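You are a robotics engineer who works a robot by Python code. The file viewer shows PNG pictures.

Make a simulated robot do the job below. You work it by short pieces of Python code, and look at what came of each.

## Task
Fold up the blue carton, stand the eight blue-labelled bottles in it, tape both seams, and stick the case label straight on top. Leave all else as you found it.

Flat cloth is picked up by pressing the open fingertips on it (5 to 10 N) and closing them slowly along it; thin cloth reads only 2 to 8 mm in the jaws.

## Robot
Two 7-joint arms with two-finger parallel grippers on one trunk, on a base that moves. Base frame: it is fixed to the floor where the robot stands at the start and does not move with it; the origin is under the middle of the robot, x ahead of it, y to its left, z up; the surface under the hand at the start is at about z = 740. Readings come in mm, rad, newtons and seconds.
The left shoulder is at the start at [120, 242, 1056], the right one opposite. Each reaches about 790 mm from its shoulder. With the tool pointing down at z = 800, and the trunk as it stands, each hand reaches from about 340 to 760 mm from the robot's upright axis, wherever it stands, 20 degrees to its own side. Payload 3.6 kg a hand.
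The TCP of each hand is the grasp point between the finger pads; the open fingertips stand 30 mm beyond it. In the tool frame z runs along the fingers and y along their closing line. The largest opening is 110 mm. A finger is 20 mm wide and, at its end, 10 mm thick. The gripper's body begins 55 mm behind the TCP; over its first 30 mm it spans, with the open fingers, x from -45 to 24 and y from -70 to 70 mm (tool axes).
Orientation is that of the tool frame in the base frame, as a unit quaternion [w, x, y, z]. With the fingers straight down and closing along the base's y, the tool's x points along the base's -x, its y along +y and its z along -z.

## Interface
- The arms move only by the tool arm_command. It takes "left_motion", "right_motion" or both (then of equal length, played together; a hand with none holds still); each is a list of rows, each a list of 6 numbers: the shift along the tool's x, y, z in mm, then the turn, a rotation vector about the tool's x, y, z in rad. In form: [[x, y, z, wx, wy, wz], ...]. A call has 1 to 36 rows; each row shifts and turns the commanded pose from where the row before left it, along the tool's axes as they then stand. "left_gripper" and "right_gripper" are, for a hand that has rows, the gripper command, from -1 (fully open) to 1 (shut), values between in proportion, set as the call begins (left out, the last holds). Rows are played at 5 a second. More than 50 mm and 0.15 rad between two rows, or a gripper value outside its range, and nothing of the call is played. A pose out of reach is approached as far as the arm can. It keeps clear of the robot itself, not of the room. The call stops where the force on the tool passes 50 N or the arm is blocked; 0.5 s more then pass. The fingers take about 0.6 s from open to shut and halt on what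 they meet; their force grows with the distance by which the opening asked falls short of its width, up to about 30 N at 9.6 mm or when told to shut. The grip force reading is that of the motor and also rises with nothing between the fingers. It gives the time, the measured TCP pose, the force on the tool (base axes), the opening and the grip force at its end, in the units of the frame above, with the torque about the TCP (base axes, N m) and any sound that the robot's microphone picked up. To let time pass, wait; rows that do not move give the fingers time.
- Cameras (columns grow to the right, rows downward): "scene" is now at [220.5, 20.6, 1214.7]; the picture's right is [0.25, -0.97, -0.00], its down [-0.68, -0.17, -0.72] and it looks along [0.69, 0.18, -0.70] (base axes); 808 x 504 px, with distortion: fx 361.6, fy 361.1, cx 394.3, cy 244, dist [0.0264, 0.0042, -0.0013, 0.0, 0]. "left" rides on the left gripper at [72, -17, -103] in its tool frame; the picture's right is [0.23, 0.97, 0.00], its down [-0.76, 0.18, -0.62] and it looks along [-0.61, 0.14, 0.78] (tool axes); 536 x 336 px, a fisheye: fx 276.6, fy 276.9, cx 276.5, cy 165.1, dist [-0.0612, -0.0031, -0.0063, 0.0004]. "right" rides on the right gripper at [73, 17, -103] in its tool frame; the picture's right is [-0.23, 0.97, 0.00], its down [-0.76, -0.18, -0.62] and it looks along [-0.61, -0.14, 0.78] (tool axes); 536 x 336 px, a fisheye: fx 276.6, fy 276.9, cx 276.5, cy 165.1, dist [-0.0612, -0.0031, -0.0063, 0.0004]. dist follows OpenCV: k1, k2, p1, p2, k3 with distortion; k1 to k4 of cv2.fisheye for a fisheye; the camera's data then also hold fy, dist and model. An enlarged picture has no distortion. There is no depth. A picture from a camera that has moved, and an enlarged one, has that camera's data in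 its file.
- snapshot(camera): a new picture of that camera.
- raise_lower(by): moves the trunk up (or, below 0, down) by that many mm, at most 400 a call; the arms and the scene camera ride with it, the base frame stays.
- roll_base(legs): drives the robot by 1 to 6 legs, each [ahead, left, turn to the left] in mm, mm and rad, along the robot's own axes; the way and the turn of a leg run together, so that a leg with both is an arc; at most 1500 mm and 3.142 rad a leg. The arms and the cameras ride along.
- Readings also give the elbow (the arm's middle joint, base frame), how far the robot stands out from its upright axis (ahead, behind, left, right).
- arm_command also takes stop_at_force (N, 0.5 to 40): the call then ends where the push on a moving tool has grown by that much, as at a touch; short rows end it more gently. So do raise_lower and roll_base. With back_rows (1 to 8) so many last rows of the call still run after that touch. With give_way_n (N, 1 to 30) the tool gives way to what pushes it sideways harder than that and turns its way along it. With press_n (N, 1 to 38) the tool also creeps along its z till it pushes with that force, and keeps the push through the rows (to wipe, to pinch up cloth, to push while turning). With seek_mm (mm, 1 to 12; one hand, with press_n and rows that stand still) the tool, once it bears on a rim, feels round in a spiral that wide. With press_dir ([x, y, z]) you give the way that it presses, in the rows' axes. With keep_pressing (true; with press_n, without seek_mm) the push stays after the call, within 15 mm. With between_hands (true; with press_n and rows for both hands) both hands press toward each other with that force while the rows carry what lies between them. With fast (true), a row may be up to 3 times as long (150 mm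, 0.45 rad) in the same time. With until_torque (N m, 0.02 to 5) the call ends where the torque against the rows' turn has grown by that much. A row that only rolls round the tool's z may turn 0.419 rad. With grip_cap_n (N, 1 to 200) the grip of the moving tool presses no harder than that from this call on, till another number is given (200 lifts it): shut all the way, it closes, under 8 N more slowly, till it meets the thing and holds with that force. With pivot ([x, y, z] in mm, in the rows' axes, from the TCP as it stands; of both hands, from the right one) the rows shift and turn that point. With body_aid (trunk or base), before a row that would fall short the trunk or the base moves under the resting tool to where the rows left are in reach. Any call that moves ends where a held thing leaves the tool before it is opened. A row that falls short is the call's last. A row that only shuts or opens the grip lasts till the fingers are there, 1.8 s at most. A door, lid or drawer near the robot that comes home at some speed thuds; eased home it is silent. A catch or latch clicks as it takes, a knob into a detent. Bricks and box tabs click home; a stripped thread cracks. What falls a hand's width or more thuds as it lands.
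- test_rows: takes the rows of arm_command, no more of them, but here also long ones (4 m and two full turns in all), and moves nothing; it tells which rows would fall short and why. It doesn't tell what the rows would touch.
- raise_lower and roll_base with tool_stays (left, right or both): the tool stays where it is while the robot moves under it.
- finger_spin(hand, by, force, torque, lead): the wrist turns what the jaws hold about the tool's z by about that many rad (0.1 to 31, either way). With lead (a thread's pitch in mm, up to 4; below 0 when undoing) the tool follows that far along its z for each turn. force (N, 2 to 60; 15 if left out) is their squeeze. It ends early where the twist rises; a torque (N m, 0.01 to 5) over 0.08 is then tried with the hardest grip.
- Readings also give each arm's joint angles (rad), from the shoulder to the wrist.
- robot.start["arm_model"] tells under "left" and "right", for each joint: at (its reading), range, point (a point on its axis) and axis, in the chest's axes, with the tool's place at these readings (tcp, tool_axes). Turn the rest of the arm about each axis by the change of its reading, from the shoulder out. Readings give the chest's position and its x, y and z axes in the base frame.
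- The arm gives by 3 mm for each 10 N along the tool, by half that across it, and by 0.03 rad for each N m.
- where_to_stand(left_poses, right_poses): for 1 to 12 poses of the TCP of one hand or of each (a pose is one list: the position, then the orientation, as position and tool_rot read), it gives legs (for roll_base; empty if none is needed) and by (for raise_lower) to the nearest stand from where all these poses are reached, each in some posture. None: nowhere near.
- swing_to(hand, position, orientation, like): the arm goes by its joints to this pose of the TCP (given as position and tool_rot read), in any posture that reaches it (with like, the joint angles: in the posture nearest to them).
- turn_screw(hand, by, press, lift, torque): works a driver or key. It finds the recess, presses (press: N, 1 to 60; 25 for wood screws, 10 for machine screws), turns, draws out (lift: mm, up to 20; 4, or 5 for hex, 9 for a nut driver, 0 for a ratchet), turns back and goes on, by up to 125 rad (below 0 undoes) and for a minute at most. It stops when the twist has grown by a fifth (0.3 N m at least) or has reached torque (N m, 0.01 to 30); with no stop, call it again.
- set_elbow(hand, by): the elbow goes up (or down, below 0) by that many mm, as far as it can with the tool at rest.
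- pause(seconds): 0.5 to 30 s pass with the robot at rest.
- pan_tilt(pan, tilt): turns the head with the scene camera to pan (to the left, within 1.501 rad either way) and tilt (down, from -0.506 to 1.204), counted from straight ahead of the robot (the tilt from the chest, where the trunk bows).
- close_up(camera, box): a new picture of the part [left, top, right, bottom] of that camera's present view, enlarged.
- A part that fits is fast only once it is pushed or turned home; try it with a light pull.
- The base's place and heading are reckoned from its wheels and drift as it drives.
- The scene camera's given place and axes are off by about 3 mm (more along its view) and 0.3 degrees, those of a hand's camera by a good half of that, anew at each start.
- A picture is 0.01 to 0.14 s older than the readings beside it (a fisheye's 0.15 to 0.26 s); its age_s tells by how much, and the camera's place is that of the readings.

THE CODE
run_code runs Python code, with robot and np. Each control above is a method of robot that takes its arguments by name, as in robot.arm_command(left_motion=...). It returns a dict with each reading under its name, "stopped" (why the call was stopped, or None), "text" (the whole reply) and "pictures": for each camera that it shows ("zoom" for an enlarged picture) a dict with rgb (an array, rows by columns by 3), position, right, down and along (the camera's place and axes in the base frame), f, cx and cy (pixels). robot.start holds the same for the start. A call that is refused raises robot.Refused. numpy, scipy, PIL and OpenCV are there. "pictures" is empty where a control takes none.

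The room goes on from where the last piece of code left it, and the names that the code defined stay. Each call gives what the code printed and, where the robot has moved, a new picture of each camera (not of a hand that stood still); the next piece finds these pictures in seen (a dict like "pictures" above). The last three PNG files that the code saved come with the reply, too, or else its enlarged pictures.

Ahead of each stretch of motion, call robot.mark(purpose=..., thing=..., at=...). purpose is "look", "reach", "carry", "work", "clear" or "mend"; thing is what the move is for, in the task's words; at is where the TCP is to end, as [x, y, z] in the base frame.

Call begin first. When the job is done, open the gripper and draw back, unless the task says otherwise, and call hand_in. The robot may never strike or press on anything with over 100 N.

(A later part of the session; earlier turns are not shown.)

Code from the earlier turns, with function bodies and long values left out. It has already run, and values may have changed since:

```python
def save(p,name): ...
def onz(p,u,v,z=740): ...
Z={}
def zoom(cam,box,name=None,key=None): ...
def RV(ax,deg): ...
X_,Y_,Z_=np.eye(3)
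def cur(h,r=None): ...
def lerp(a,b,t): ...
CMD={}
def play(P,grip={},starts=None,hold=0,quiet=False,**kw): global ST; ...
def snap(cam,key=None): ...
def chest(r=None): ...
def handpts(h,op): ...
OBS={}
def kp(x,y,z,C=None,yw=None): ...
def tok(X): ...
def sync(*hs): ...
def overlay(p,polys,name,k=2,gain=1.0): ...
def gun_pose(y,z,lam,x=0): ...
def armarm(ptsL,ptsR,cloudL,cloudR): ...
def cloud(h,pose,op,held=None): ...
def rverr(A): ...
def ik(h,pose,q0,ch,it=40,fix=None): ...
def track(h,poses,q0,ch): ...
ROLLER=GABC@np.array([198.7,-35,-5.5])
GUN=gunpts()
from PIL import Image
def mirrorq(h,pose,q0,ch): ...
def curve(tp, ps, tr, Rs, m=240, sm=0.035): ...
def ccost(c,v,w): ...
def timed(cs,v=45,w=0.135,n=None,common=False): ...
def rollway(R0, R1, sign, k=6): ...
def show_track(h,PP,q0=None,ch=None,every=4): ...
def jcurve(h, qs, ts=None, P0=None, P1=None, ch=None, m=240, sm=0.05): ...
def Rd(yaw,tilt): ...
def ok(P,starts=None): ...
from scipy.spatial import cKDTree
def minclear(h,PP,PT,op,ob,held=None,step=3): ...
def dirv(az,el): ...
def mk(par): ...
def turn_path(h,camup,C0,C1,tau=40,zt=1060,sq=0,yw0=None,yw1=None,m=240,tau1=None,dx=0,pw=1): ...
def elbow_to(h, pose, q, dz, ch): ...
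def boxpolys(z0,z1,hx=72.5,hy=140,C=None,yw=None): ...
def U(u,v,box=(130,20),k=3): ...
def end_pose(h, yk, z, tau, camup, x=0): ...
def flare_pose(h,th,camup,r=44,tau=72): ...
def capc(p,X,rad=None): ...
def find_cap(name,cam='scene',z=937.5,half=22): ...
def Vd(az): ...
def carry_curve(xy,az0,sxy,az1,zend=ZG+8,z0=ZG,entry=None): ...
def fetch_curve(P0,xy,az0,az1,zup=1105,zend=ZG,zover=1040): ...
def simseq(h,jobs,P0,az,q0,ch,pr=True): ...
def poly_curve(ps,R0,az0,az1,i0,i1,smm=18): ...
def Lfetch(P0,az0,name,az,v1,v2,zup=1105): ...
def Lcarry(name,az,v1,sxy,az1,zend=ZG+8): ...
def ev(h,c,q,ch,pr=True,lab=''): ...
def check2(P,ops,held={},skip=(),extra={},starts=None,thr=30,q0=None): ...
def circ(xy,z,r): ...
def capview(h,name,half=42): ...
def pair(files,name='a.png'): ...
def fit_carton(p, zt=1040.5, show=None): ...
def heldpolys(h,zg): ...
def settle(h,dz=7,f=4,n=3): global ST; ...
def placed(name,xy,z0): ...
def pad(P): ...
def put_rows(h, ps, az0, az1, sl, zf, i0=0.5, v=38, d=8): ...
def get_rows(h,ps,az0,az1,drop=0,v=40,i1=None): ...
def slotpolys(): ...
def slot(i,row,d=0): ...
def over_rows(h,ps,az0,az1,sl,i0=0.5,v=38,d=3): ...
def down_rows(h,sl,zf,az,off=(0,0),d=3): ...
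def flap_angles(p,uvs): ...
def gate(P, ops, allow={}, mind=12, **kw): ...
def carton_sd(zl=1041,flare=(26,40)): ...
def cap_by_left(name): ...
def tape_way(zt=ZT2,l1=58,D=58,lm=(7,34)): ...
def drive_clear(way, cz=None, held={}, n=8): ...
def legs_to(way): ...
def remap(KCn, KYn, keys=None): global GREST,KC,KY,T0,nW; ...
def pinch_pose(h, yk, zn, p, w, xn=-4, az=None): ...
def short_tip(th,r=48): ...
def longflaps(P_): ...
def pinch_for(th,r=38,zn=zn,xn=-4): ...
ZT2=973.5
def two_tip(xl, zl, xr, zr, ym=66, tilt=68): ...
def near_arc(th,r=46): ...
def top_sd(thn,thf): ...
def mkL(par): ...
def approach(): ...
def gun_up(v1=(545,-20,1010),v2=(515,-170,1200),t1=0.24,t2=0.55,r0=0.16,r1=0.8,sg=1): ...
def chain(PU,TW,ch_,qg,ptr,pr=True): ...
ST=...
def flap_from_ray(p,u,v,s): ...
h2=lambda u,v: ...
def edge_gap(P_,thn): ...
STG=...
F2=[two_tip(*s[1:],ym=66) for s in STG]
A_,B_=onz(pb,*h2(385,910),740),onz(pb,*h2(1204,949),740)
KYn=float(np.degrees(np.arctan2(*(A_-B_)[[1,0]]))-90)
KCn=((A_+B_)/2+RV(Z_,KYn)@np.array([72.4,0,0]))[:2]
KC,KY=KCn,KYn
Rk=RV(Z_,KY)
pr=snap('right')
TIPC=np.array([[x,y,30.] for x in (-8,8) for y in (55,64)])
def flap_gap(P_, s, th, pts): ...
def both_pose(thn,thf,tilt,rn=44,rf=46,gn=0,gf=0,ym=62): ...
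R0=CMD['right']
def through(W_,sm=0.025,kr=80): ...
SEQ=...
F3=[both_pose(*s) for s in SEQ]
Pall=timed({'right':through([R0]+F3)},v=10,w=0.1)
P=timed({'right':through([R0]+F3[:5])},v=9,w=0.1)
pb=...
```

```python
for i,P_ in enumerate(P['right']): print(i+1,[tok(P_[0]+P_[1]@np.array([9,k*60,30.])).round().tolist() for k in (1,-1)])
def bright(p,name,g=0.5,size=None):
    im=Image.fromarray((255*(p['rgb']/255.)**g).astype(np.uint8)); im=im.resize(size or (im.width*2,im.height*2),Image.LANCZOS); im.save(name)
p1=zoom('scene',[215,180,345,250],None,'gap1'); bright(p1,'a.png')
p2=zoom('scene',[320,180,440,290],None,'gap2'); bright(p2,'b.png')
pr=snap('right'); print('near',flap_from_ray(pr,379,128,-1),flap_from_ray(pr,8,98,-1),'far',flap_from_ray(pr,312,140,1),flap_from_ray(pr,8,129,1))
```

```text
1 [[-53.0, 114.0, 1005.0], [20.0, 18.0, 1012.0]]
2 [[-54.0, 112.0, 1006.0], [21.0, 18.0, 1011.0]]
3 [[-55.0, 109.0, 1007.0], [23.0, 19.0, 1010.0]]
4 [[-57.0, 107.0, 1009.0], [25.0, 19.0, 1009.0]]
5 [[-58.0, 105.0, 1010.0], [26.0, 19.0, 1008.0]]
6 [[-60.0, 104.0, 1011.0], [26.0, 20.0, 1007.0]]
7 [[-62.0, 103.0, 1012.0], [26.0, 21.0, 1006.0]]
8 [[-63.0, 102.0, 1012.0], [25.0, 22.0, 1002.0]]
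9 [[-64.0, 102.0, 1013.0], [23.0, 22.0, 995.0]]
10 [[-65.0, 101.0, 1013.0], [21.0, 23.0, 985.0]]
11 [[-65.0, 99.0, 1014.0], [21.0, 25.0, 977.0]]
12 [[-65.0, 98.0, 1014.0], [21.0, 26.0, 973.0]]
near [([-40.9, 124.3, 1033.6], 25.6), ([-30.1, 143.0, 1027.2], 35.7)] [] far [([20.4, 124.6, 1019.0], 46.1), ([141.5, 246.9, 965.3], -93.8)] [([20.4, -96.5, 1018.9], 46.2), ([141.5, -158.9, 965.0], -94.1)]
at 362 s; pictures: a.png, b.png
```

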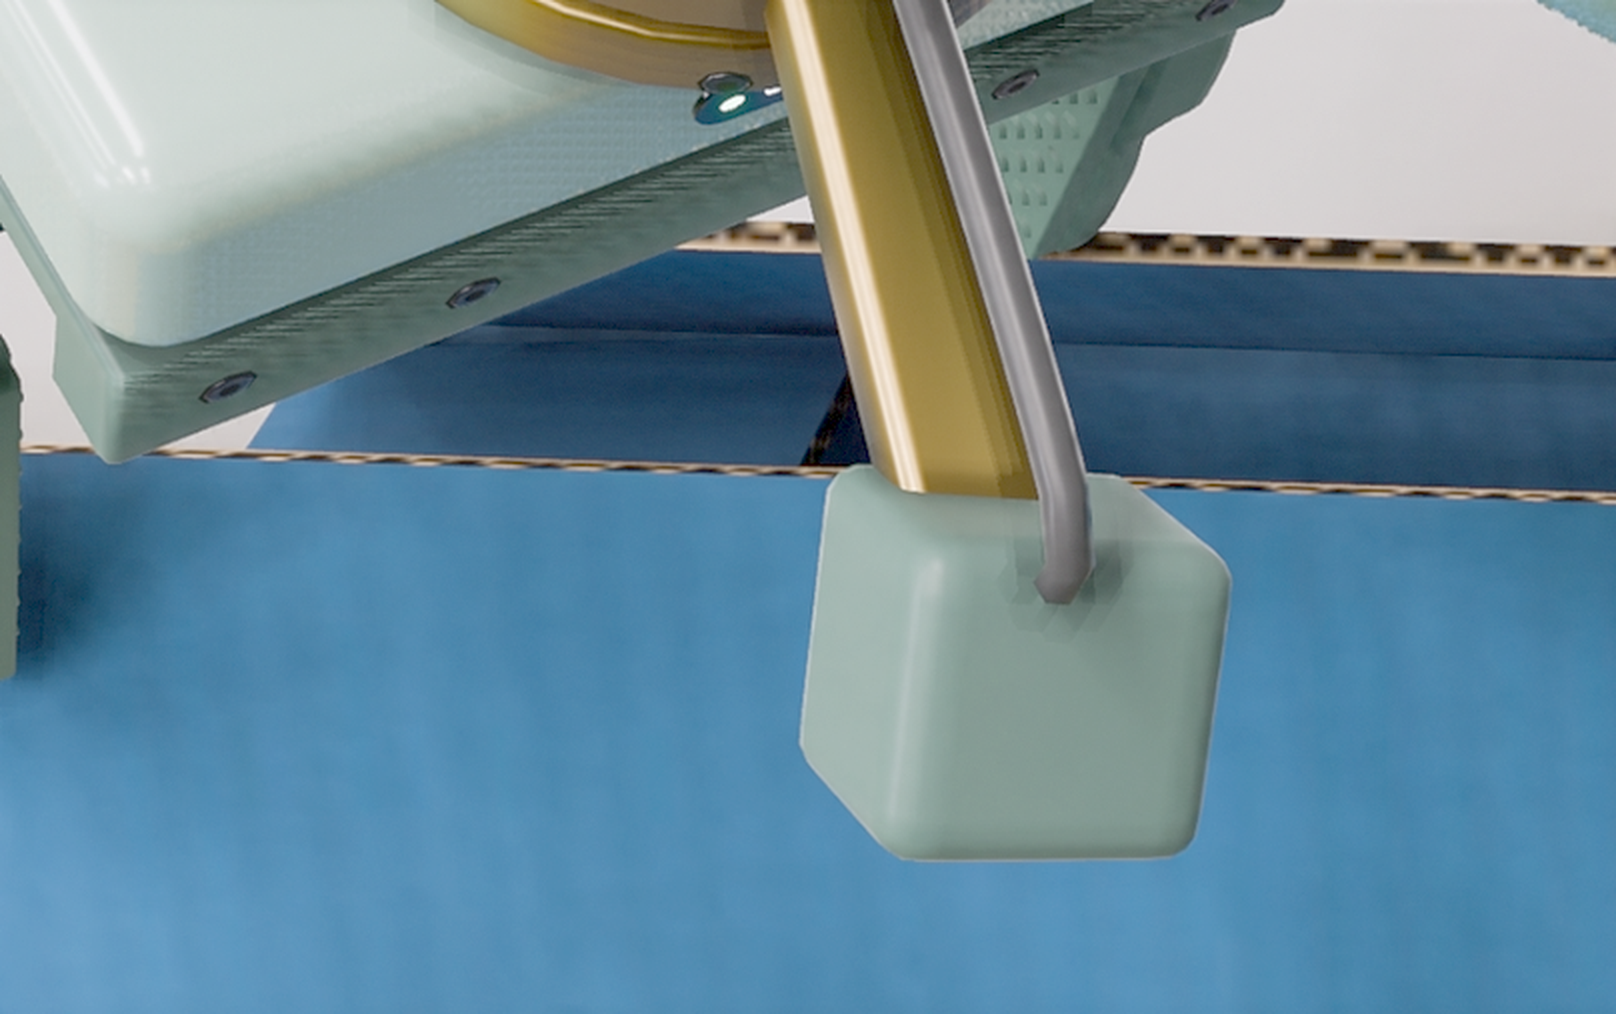

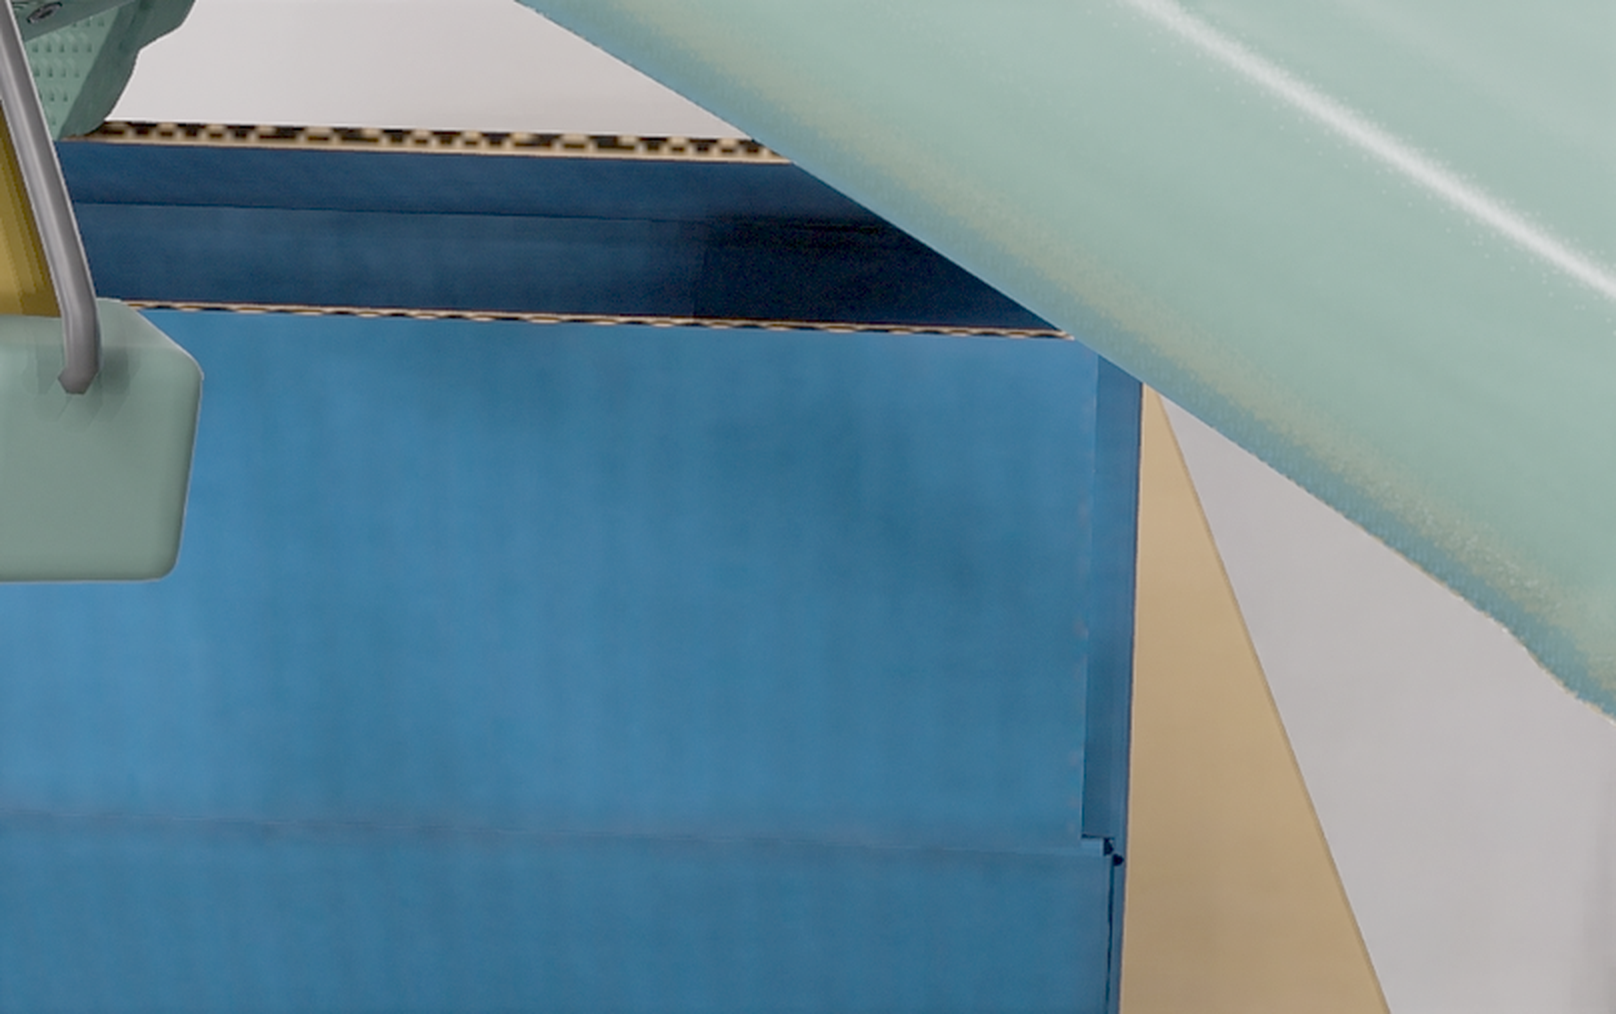

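```python
def across_pose(thn,thf,rn=44,rf=44,yk=112,lean=12,gn=0,gf=0):
    tn,tf=np.radians(thn),np.radians(thf)
    a=np.array([-71.3+rn*np.sin(tn)-(1.5+gn)*np.cos(tn),970+rn*np.cos(tn)+(1.5+gn)*np.sin(tn)]); c=np.array([71.3-rf*np.sin(tf)+(1.5+gf)*np.cos(tf),970+rf*np.cos(tf)+(1.5+gf)*np.sin(tf)])
    w=np.linalg.norm(c-a); p=np.degrees(np.arctan2(*(c-a)[::-1]))
    R=Rk@RV(Y_,-p)@RV(X_,-lean)@Vd(90); M=kp((a[0]+c[0])/2,yk,(a[1]+c[1])/2+8*np.sin(np.radians(lean)))
    return (M-30*R[:,2],R),w
ASEQ=[(24,52),(29,72),(50,85),(72,88),(89,89)]
for s in ASEQ: P_,w=across_pose(*s); print(s,P_[0].round(),P_[1][:,2],round(w,1))
OBS['carton']=lambda P_: np.minimum(top_sd(14,34)(P_),top_sd(26,47)(P_))
sync(); L0=CMD['left']; R0=CMD['right']
Rent=Rk@RV(X_,-12)@Vd(90); ENT=(kp(-5,112,1012)-30*Rent[:,2],Rent)
cL=curve([0,0.14,0.55,0.82,1],[L0[0],L0[0]-42*L0[1][:,2]+[0,0,22],(520,-45,1050),ENT[0]+[0,10,52],ENT[0]],[0,0.16,0.5,0.8,1],[L0[1],L0[1],RV(Y_,-15)@Vd(385),Rent,Rent],sm=0.03)
HOLD=two_tip(-26,971.5,26,971.5,ym=40); RW=(HOLD[0]+Rk@np.array([-75,-50,88.]),HOLD[1])
cR=curve([0,0.35,1],[R0[0],R0[0]+[-12,-8,48],RW[0]],[0,0.25,1],[R0[1],R0[1],RW[1]],sm=0.05)
P=timed({'left':cL},v=40); PR=timed({'right':cR},v=25,w=0.1)['right']; P=pad({'left':P['left'],'right':PR})
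show_track('left',P['left']+[across_pose(*s)[0] for s in ASEQ],every=5)
good=gate(P,{'left':110,'right':110},skip=('gun',),mind=-3,thr=40)
qq,_,_,ptl=ik('left',across_pose(89,89)[0],[1.6,0.9,-1.6,1.9,-2.3,1.7,1.8],chest()); _,_,_,ptr=ik('right',HOLD,[1.17,-0.3,-1.2,1.44,0.36,-1.35,1.27],chest())
print(armarm(ptl,ptr,cloud('left',across_pose(89,89)[0],54),cloud('right',HOLD,110)))
for i in (0,1,2,3,4,6): print(i,round(OBS['carton'](cloud('right',P['right'][i],110)).min(),1),round(OBS['gun'](cloud('left',P['left'][i],110)).min(),1),end=' | ')
print([round(OBS['carton'](cloud('left',P_,110)).min(),1) for P_ in P['left'][-8:]])
```

```text
(24, 52) [ 495. -170. 1035.] [-0.15 -0.2  -0.97] 93.2
(29, 72) [ 497. -171. 1027.] [-0.3  -0.18 -0.94] 84.7
(50, 85) [ 504. -171. 1017.] [-0.35 -0.18 -0.92] 70.4
(72, 88) [ 504. -171. 1009.] [-0.22 -0.19 -0.96] 58.5
(89, 89) [ 500. -171. 1003.] [-0.02 -0.21 -0.98] 54.7
left rows 25 E0 margin 0.03 maxstep 0.25
   0 [ 0.79  1.27 -0.92  1.5  -1.93  0.73 -0.31] [ 194.  122. 1043.]
   5 [ 1.07  1.37 -0.84  1.78 -2.26  1.43  0.19] [ 193.  133. 1090.]
   10 [ 1.55  1.16 -0.95  1.63 -2.6   2.31  0.38] [ 256.   92. 1114.]
   15 [ 1.66  0.99 -0.95  1.54 -2.66  2.63  0.92] [ 294.   53. 1124.]
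   20 [ 1.52  0.86 -0.87  1.48 -2.68  2.7   1.21] [ 314.   21. 1092.]
   24 [ 1.29  0.83 -0.63  1.61 -2.83  2.63  1.24] [ 303.   22. 1046.]
left 20 rows E0 mg0.16 dq0.20 [ 1.45  0.88 -0.76  1.6  -2.7   2.62  1.29]
right 20 rows E0 mg0.04 dq0.16 [ 1.06 -0.26 -1.01  1.96  0.59 -1.94  1.28]
arm-arm 69 18 [(('left', 'hand', 'carton'), (-1.4, 19)), (('right', 'hand', 'carton'), (1.9, 0)), (('left', 'hand', 'disp'), (16.1, 0)), (('left', 'hand', 'card'), (29.5, 1)), (('left', 'arm', 'card'), (34.0, 1))]
TEST: every row is in reach
[206, 143, 147, 2]
0 -0.5 28.1 | 1 12.4 42.0 | 2 26.4 59.8 | 3 29.2 75.4 | 4 31.9 94.0 | 6 25.2 137.4 | [np.float64(41.8), np.float64(36.1), np.float64(31.3), np.float64(30.2), np.float64(18.7), np.float64(16.5), np.float64(1.3), np.float64(-1.4)]
at 362 s; pictures: scene
```

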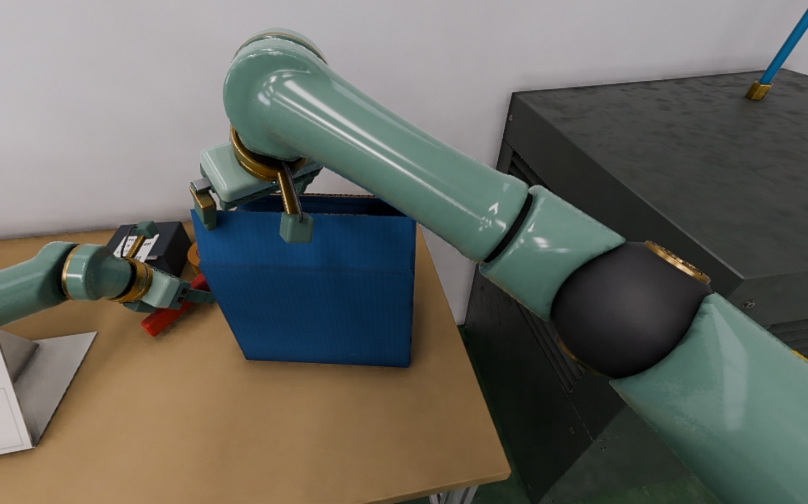

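```python
import inspect, time
ps=snap('scene'); pr=snap('right'); pl=snap('left')
save(ps,'a.png'); save(pr,'b.png'); save(pl,'c.png')
print(ST['text'])
```

```text
clock: 362.4
left_position: [558.4, -17.0, 776.7]
left_tool_rot: [0.074, 0.923, -0.23, 0.299]
left_force: [0.8, 0.1, 0.0]
left_torque: [0.03, 0.0, -0.04]
left_opening: 56.0
left_finger_force: 0.0
left_joint angles: [0.796, 1.223, -0.93, 1.445, -1.929, 0.721, -0.33]
left_elbow: [203.2, 114.5, 1031.4]
right_position: [466.6, -234.8, 1046.5]
right_tool_rot: [0.307, -0.318, 0.889, 0.123]
right_force: [-3.8, -1.2, 5.6]
right_torque: [-0.26, -0.17, -0.27]
right_opening: 109.5
right_finger_force: 0.0
right_joint angles: [1.606, -0.361, -1.105, 1.134, 1.393, -1.602, 0.911]
right_elbow: [242.2, -544.2, 1094.5]
right joints allow a turn about the tool's z of: [2.094, -3.84]
trunk travel left (down, up): [-245.0, 518.0]
robot x, y, heading: [-95.3, -356.8, -0.238]
stands out: [590.0, 326.0, 592.0, 311.0]
chest position: [-26.2, -373.1, 1132.0]
chest axes: [[0.9523, -0.2305, -0.2001], [0.2353, 0.9719, 0.0002], [0.1944, -0.0472, 0.9798]]
head pan, tilt: [0.201, 0.721]
stops so far: 1, the hardest at 52 N
stopped in row 9 (right hand): the force on the tool changed by as much as was asked; the commanded pose now lies on the row's line, as far along as the tool got
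at 362 s; pictures: a.png, b.png, c.png
```

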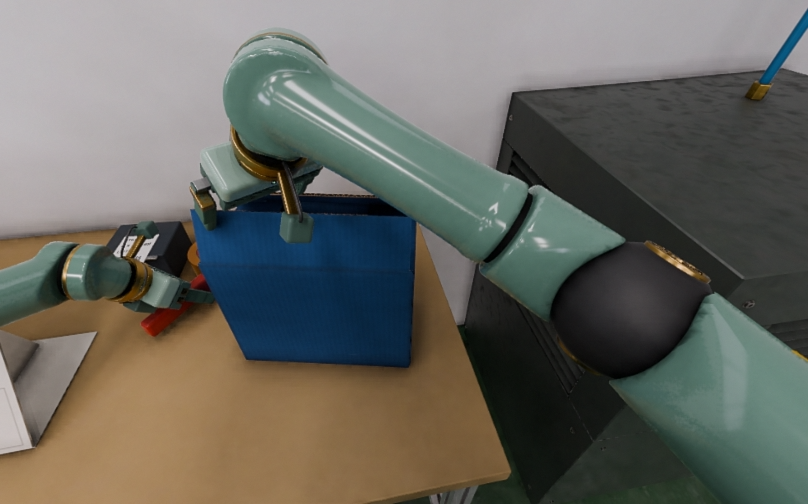

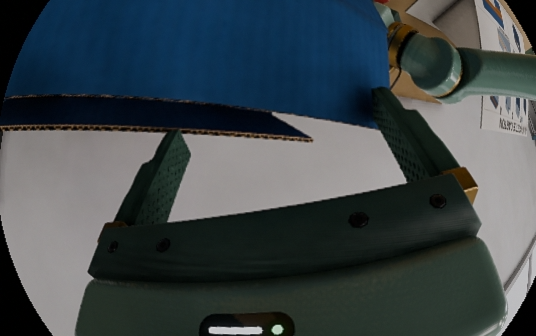

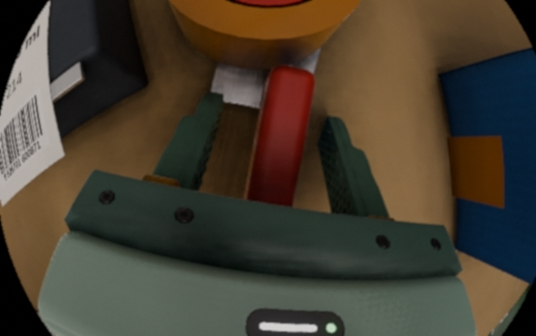

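```python
np.set_printoptions(precision=2,suppress=True,linewidth=170)
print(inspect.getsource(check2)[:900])
for h in P:
    print(h,len(P[h]))
    for i,p in enumerate(P[h]): print(i,p[0].round(0),tok(p[0]).round(0),p[1][:,2].round(2),p[1][:,1].round(2))
print('RW',RW[0],RW[1]); print('ENT',ENT[0],ENT[1]); print('HOLD',HOLD[0],HOLD[1]); print(ASEQ)
print(OBS.keys())
```

```text
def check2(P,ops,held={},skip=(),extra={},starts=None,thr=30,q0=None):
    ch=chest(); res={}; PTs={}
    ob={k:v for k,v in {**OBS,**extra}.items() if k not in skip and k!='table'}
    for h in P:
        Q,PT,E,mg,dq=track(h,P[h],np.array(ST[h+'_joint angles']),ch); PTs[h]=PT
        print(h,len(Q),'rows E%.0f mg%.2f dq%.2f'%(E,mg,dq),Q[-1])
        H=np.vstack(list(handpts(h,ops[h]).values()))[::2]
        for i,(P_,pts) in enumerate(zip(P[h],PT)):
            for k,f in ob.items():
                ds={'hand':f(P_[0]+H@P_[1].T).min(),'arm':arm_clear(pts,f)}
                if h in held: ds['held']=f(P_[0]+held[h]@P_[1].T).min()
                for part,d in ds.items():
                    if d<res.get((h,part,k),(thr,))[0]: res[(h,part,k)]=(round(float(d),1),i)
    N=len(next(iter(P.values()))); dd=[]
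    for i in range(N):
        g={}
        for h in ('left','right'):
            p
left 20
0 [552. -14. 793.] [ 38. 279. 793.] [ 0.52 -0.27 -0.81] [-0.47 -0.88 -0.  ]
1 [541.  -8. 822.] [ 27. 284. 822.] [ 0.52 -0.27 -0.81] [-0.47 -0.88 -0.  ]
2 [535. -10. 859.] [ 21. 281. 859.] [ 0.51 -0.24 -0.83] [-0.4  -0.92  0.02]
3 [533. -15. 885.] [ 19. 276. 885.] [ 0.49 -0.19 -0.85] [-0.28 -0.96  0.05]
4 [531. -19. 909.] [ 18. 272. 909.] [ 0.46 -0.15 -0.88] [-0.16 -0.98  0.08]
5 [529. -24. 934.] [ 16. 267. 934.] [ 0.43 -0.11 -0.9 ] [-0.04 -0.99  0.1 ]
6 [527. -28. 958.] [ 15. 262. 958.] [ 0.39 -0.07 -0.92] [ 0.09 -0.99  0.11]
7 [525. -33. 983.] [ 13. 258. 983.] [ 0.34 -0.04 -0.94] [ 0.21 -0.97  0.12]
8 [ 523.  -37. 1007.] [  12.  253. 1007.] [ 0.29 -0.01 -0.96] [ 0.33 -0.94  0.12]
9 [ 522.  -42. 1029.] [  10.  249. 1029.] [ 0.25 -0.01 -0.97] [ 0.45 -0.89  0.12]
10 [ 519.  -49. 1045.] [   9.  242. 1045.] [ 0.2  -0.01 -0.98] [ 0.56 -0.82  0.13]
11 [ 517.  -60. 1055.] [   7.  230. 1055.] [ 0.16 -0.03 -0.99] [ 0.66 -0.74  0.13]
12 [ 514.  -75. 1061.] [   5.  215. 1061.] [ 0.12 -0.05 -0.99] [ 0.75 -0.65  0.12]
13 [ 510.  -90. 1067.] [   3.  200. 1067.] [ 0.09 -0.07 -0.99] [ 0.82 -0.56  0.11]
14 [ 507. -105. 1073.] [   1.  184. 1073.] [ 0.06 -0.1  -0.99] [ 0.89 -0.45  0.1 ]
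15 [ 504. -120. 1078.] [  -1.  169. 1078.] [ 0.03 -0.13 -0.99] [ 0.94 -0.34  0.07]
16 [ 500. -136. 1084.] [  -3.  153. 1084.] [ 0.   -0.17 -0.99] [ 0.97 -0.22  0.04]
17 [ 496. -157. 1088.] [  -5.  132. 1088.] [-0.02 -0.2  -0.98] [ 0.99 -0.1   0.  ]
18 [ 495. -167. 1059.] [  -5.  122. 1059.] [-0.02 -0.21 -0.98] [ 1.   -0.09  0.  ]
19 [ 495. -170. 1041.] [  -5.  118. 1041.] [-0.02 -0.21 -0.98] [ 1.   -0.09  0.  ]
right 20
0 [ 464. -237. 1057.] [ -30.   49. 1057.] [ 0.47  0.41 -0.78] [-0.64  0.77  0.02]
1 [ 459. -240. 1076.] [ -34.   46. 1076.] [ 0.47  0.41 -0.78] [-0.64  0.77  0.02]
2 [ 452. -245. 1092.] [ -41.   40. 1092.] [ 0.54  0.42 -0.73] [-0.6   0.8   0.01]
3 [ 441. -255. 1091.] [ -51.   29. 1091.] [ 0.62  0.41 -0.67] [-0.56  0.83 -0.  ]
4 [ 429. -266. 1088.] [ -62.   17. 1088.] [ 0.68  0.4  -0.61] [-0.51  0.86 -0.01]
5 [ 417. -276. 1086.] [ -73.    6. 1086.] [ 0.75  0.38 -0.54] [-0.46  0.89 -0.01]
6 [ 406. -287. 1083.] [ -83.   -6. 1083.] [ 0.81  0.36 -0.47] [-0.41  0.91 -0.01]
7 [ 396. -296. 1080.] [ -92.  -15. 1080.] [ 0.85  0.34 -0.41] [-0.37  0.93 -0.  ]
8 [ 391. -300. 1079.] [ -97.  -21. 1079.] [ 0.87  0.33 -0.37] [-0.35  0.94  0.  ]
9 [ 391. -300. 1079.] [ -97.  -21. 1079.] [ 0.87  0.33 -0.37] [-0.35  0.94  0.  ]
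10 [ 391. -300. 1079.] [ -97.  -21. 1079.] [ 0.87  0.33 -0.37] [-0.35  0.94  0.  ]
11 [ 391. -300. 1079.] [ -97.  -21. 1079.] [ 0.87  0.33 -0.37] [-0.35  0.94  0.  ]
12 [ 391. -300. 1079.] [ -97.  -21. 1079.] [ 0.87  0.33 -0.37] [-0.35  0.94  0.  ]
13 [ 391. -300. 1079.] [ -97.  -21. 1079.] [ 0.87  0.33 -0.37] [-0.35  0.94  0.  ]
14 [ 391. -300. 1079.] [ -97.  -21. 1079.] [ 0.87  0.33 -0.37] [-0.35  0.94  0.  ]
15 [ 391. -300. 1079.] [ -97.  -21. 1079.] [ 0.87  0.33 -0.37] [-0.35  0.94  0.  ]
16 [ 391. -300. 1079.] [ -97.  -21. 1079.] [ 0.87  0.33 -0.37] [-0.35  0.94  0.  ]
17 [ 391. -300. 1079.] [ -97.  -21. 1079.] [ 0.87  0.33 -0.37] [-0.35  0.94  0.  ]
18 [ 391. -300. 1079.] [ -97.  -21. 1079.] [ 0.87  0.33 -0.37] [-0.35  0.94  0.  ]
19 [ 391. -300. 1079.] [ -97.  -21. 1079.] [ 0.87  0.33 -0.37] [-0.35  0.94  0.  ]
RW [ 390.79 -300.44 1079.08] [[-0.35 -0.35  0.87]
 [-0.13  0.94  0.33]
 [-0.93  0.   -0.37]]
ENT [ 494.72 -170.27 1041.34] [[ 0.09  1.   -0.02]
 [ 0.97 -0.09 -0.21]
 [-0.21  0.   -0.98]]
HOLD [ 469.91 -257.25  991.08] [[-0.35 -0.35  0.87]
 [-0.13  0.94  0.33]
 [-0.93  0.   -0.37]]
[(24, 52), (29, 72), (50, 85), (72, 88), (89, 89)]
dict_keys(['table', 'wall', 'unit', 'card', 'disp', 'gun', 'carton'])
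at 362 s; pictures: none, as the robot has not moved
```

```python
from scipy.spatial import cKDTree
ch=chest()
def hh(pl,opl,pr,opr,heldl=None):
    out=[]
    Dl=handpts('left',opl); Dr=handpts('right',opr)
    if heldl is not None: Dl={**Dl,'gun':heldl}
    for k,v in Dl.items():
        t=cKDTree(pl[0]+v@pl[1].T)
        for k2,v2 in Dr.items():
            out.append((round(float(t.query(pr[0]+v2@pr[1].T)[0].min())),k,k2))
    return sorted(out)[:3]
for yk,lean in ((112,12),(118,12),(122,12),(118,20),(122,20)):
    pl,w=across_pose(89,89,yk=yk,lean=lean)
    for ym in (20,30,40,50):
        print(yk,lean,ym,round(w),hh(pl,w,two_tip(-26,971.5,26,971.5,ym=ym),110))
TW=tape_way()
for ym in (20,40,66):
    H_=two_tip(-26,971.5,26,971.5,ym=ym)
    print('ym',ym)
    for i in range(0,13):
        rl=tok(TW[i][0]+TW[i][1]@ROLLER)
        print('  ',i,rl.round(),hh(TW[i],22,H_,110,GUN)[:2])
```

```text
112 12 20 55 [(23, 'fing', 'fing'), (64, 'body', 'body'), (67, 'body', 'fing')]
112 12 30 55 [(13, 'fing', 'fing'), (56, 'body', 'body'), (62, 'body', 'fing')]
112 12 40 55 [(3, 'fing', 'fing'), (49, 'body', 'body'), (57, 'body', 'fing')]
112 12 50 55 [(2, 'fing', 'fing'), (44, 'body', 'body'), (53, 'body', 'fing')]
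118 12 20 55 [(29, 'fing', 'fing'), (68, 'body', 'body'), (70, 'body', 'fing')]
118 12 30 55 [(19, 'fing', 'fing'), (60, 'body', 'body'), (65, 'body', 'fing')]
118 12 40 55 [(9, 'fing', 'fing'), (53, 'body', 'body'), (60, 'body', 'fing')]
118 12 50 55 [(2, 'fing', 'fing'), (47, 'body', 'body'), (55, 'body', 'fing')]
122 12 20 55 [(33, 'fing', 'fing'), (71, 'body', 'fing'), (72, 'body', 'body')]
122 12 30 55 [(23, 'fing', 'fing'), (64, 'body', 'body'), (67, 'body', 'fing')]
122 12 40 55 [(13, 'fing', 'fing'), (56, 'body', 'body'), (62, 'body', 'fing')]
122 12 50 55 [(3, 'fing', 'fing'), (49, 'body', 'body'), (57, 'body', 'fing')]
118 20 20 55 [(29, 'fing', 'fing'), (78, 'body', 'fing'), (79, 'body', 'body')]
118 20 30 55 [(19, 'fing', 'fing'), (71, 'body', 'body'), (74, 'body', 'fing')]
118 20 40 55 [(9, 'fing', 'fing'), (63, 'body', 'body'), (67, 'body', 'fing')]
118 20 50 55 [(2, 'fing', 'fing'), (55, 'body', 'body'), (62, 'body', 'fing')]
122 20 20 55 [(33, 'fing', 'fing'), (79, 'body', 'fing'), (83, 'body', 'body')]
122 20 30 55 [(23, 'fing', 'fing'), (74, 'body', 'body'), (75, 'body', 'fing')]
122 20 40 55 [(13, 'fing', 'fing'), (66, 'body', 'body'), (70, 'body', 'fing')]
122 20 50 55 [(4, 'fing', 'fing'), (58, 'body', 'body'), (64, 'body', 'fing')]
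ym 20
   0 [  -0. -160.  916.] [(96, 'gun', 'body'), (98, 'body', 'body')]
   1 [   0. -155.  916.] [(91, 'gun', 'body'), (95, 'body', 'body')]
   2 [   0. -150.  916.] [(87, 'gun', 'body'), (92, 'body', 'body')]
   3 [   0. -150.  934.] [(79, 'gun', 'body'), (89, 'gun', 'fing')]
   4 [   0. -150.  954.] [(69, 'gun', 'body'), (78, 'gun', 'fing')]
   5 [   0. -151.  970.] [(64, 'gun', 'body'), (71, 'gun', 'fing')]
   6 [  -0. -152.  986.] [(62, 'gun', 'body'), (67, 'gun', 'fing')]
   7 [   0. -144.  985.] [(54, 'gun', 'body'), (59, 'gun', 'fing')]
   8 [   0. -135.  984.] [(47, 'gun', 'body'), (52, 'gun', 'fing')]
   9 [  -0. -110.  984.] [(27, 'gun', 'body'), (29, 'gun', 'fing')]
   10 [ -0. -85. 984.] [(8, 'gun', 'fing'), (17, 'gun', 'body')]
   11 [ -0. -57. 983.] [(1, 'gun', 'fing'), (15, 'gun', 'body')]
   12 [ -0. -30. 984.] [(1, 'gun', 'fing'), (11, 'gun', 'body')]
ym 40
   0 [  -0. -160.  916.] [(113, 'body', 'body'), (113, 'gun', 'body')]
   1 [   0. -155.  916.] [(109, 'body', 'body'), (110, 'gun', 'body')]
   2 [   0. -150.  916.] [(105, 'body', 'body'), (106, 'gun', 'body')]
   3 [   0. -150.  934.] [(95, 'gun', 'body'), (105, 'gun', 'fing')]
   4 [   0. -150.  954.] [(87, 'gun', 'body'), (95, 'gun', 'fing')]
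   5 [   0. -151.  970.] [(82, 'gun', 'body'), (90, 'gun', 'fing')]
   6 [  -0. -152.  986.] [(80, 'gun', 'body'), (86, 'gun', 'fing')]
   7 [   0. -144.  985.] [(73, 'gun', 'body'), (78, 'gun', 'fing')]
   8 [   0. -135.  984.] [(65, 'gun', 'body'), (70, 'gun', 'fing')]
   9 [  -0. -110.  984.] [(42, 'gun', 'body'), (47, 'gun', 'fing')]
   10 [ -0. -85. 984.] [(24, 'gun', 'body'), (25, 'gun', 'fing')]
   11 [ -0. -57. 983.] [(4, 'gun', 'fing'), (17, 'gun', 'body')]
   12 [ -0. -30. 984.] [(1, 'gun', 'fing'), (14, 'gun', 'body')]
ym 66
   0 [  -0. -160.  916.] [(131, 'body', 'wrist'), (134, 'body', 'body')]
   1 [   0. -155.  916.] [(128, 'body', 'wrist'), (130, 'body', 'body')]
   2 [   0. -150.  916.] [(125, 'body', 'wrist'), (126, 'body', 'body')]
   3 [   0. -150.  934.] [(117, 'gun', 'body'), (126, 'gun', 'fing')]
   4 [   0. -150.  954.] [(110, 'gun', 'body'), (118, 'gun', 'fing')]
   5 [   0. -151.  970.] [(106, 'gun', 'body'), (114, 'gun', 'fing')]
   6 [  -0. -152.  986.] [(104, 'gun', 'body'), (111, 'gun', 'fing')]
   7 [   0. -144.  985.] [(97, 'gun', 'body'), (103, 'gun', 'fing')]
   8 [   0. -135.  984.] [(89, 'gun', 'body'), (95, 'gun', 'fing')]
   9 [  -0. -110.  984.] [(66, 'gun', 'body'), (71, 'gun', 'fing')]
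   10 [ -0. -85. 984.] [(44, 'gun', 'body'), (48, 'gun', 'fing')]
   11 [ -0. -57. 983.] [(23, 'gun', 'body'), (24, 'gun', 'fing')]
   12 [ -0. -30. 984.] [(3, 'gun', 'fing'), (17, 'gun', 'body')]
at 362 s; pictures: none, as the robot has not moved
```

```python
YK=118; YM=32
sh=Rk@np.array([0,6.,0])
wts=np.clip((np.arange(20)-8)/9,0,1)
P1={'left':[(p[0]+sh*w_,p[1]) for p,w_ in zip(P['left'],wts)],'right':list(P['right'])}
ENT=P1['left'][-1]
HOLD=two_tip(-26,971.5,26,971.5,ym=YM)
print('good',gate(P1,{'left':110,'right':110},allow={'gun':-50,'top':-8,'disp':10},skip=('carton',),extra={'top':top_sd(18,40)}))
Ql,PTl,_,_,_=track('left',P1['left'],np.array(ST['left_joint angles']),ch)
Qr,PTr,_,_,_=track('right',P1['right'],np.array(ST['right_joint angles']),ch)
AP=[across_pose(a,b,yk=YK) for a,b in ASEQ]
for p,w in AP: print(tok(p[0]).round(1),round(w,1),p[1][:,1].round(2))
Q2,PT2=show_track('left',[p for p,w in AP],Ql[-1],ch,every=1)
Qh,PTh=show_track('right',[lerp(RW,HOLD,t) for t in np.linspace(0,1,6)],Qr[-1],ch,every=5)
print('arm-arm in hand-over',armarm(PT2[-1],PTh[-1],cloud('left',AP[-1][0],55)[::2],cloud('right',HOLD,110)[::2]))
TS=gun_pose(-175,ZT2-58,-7); THI=gun_pose(-185,ZT2+60,-7); TW=tape_way()
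PU=timed({'left':gun_up(v1=(545,-20,1020),v2=(530,-170,1262))})['left']
print(len(PU))
Q3,PT3=chain(PU,TW,ch,np.array(ST['left_joint angles']),PTh[-1])
```

```text
left 20 rows E0 mg0.16 dq0.20 [ 1.45  0.89 -0.75  1.6  -2.7   2.62  1.28]
right 20 rows E0 mg0.04 dq0.16 [ 1.06 -0.26 -1.01  1.96  0.59 -1.94  1.28]
arm-arm 75 18 [(('left', 'hand', 'top'), (0.1, 19)), (('right', 'hand', 'top'), (2.4, 0)), (('left', 'hand', 'disp'), (16.1, 0)), (('left', 'hand', 'card'), (29.5, 1))]
TEST: every row is in reach
good True
[  -4.7  124.2 1035.3] 93.2 [ 0.99 -0.09 -0.13]
[  -2.3  124.2 1026.9] 84.7 [ 0.95 -0.08 -0.29]
[   4.6  124.2 1016.6] 70.4 [ 0.94 -0.08 -0.34]
[   4.7  124.2 1009.4] 58.5 [ 0.97 -0.09 -0.2 ]
[   0.   124.2 1003.3] 54.7 [ 1.   -0.09  0.  ]
left rows 5 E0 margin 0.03 maxstep 0.26
   0 [ 1.52  0.87 -0.88  1.47 -2.68  2.7   1.2 ] [ 312.   24. 1093.]
   1 [ 1.62  0.84 -1.06  1.31 -2.62  2.77  1.11] [ 321.   12. 1109.]
   2 [ 1.65  0.8  -1.14  1.21 -2.59  2.77  1.06] [ 327.    2. 1113.]
   3 [ 1.49  0.82 -0.88  1.37 -2.74  2.74  1.11] [ 318.   11. 1082.]
   4 [ 1.29  0.84 -0.62  1.61 -2.83  2.63  1.22] [ 301.   25. 1047.]
right rows 6 E0 margin 0.14 maxstep 0.12
   0 [ 1.06 -0.26 -1.01  1.96  0.59 -1.94  1.28] [ 186. -565.  947.]
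   5 [ 1.11 -0.24 -1.16  1.54  0.36 -1.4   1.23] [ 193. -572.  955.]
arm-arm in hand-over [196, 139, 158, 16]
31
up E0 mg0.12 dq0.14 tape E0 mg0.02 dq1.18
0 [561. -18. 795.] [ 201.  116. 1039.] [220, 185, 314, 163] 87
1 [558. -18. 874.] [ 192.  131. 1073.] [220, 185, 297, 137] 85
2 [550. -19. 961.] [ 183.  139. 1101.] [220, 210, 275, 131] 71
3 [ 545.  -25. 1019.] [ 182.  140. 1112.] [220, 210, 262, 143] 57
4 [ 542.  -49. 1066.] [ 197.  133. 1114.] [220, 210, 243, 126] 54
5 [ 539.  -76. 1111.] [ 221.  119. 1119.] [220, 210, 229, 104] 67
6 [ 537. -104. 1155.] [ 246.  101. 1134.] [220, 210, 204, 87] 73
7 [ 534. -131. 1200.] [ 268.   80. 1159.] [218, 208, 178, 84] 86
8 [ 531. -161. 1242.] [ 283.   56. 1191.] [215, 205, 159, 75] 102
9 [ 522. -211. 1257.] [ 297.   27. 1217.] [210, 200, 137, 52] 94
10 [ 510. -276. 1252.] [ 311.  -13. 1240.] [200, 191, 122, 27] 72
11 [ 498. -343. 1245.] [ 320.  -63. 1264.] [186, 177, 116, 14] 58
12 [ 485. -409. 1238.] [ 320. -124. 1285.] [168, 159, 119, 29] 53
13 [ 470. -491. 1229.] [ 308. -204. 1294.] [141, 131, 135, 70] 53
14 [ 463. -526. 1163.] [ 314. -236. 1268.] [112, 103, 128, 102] 28
15 [ 463. -521. 1108.] [ 324. -233. 1249.] [88, 80, 86, 119] 24
16 [ 464. -506. 1108.] [ 327. -219. 1251.] [89, 81, 80, 108] 9
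17 [ 465. -501. 1108.] [ 328. -214. 1252.] [89, 80, 78, 104] 4
18 [ 465. -496. 1108.] [ 329. -209. 1253.] [89, 80, 76, 100] -1
19 [ 465. -496. 1127.] [ 326. -208. 1259.] [101, 92, 89, 89] -1
20 [ 465. -496. 1146.] [ 323. -207. 1265.] [113, 104, 102, 79] -1
21 [ 466. -490. 1164.] [ 323. -197. 1270.] [123, 114, 114, 75] 1
22 [ 466. -485. 1182.] [ 323. -188. 1273.] [134, 125, 125, 74] 8
23 [ 468. -471. 1183.] [ 326. -172. 1272.] [134, 126, 118, 66] 5
24 [ 469. -457. 1183.] [ 329. -155. 1269.] [136, 127, 110, 58] 2
25 [ 472. -420. 1184.] [ 332. -113. 1260.] [138, 131, 90, 38] 0
26 [ 475. -383. 1185.] [ 330.  -71. 1247.] [140, 132, 73, 17] -1
27 [ 480. -332. 1185.] [ 320.  -13. 1216.] [141, 134, 66, 2] -1
at 362 s; pictures: scene
```

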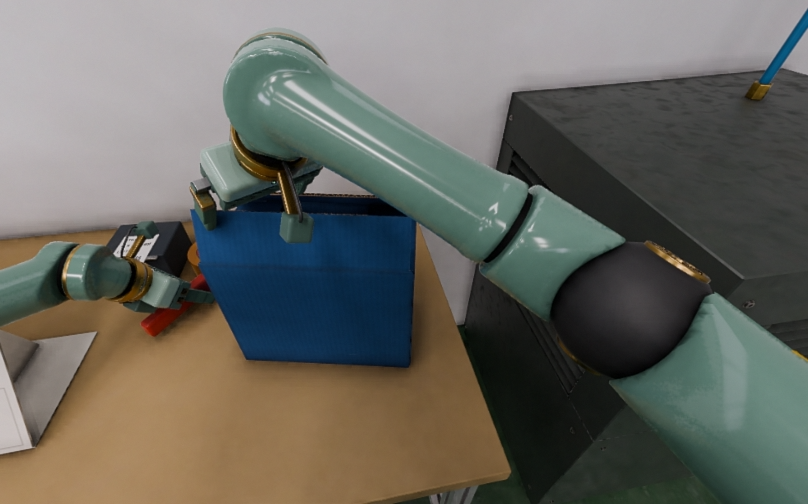

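```python
robot.mark(purpose='reach',thing='long top flaps of the blue carton',at=[float(v) for v in ENT[0]])
r=play({h:P1[h][:18] for h in P1},grip={'left':-1})
print(r['stopped'])
ps=snap('scene'); pl=snap('left')
def flap_polys(thn,thf):
    out=[]
    for s,th in ((-1,thn),(1,thf)):
        t=np.radians(th); xe=s*(71.3-70.5*np.sin(t)); ze=970+70.5*np.cos(t)
        out.append(np.array([kp(s*72,-135,970),kp(xe,-133,ze),kp(xe,133,ze),kp(s*72,135,970)]))
    return out
overlay(ps,flap_polys(18,40)+boxpolys(740,970)[:2],'a.png')
overlay(pl,flap_polys(18,40)+boxpolys(740,970)[:2],'b.png',gain=1.5)
```

```text
left [497.2, -151.0, 1087.0] z [-0.02, -0.203, -0.979] x [0.09, 0.97, -0.2] F [-0.4, -0.4, -0.3] T [0.0, -0.02, 0.01] op 110.3 gf 0.1 elb [300.2, 49.5, 1147.0]
right [393.2, -299.5, 1075.6] z [0.862, 0.333, -0.382] x [-0.36, -0.13, -0.92] F [0.0, 0.1, 0.6] T [-0.04, 0.02, -0.01] op 109.5 gf 0.0 elb [242.7, -635.5, 1050.4]
stopped: None ["left joints allow a turn about the tool's z of: [4.538, -1.92]", "right joints allow a turn about the tool's z of: [1.745, -5.76]", 'stops so far: 1, the hardest at 52 N']
None
at 367 s; pictures: scene, right, left, a.png, b.png
```

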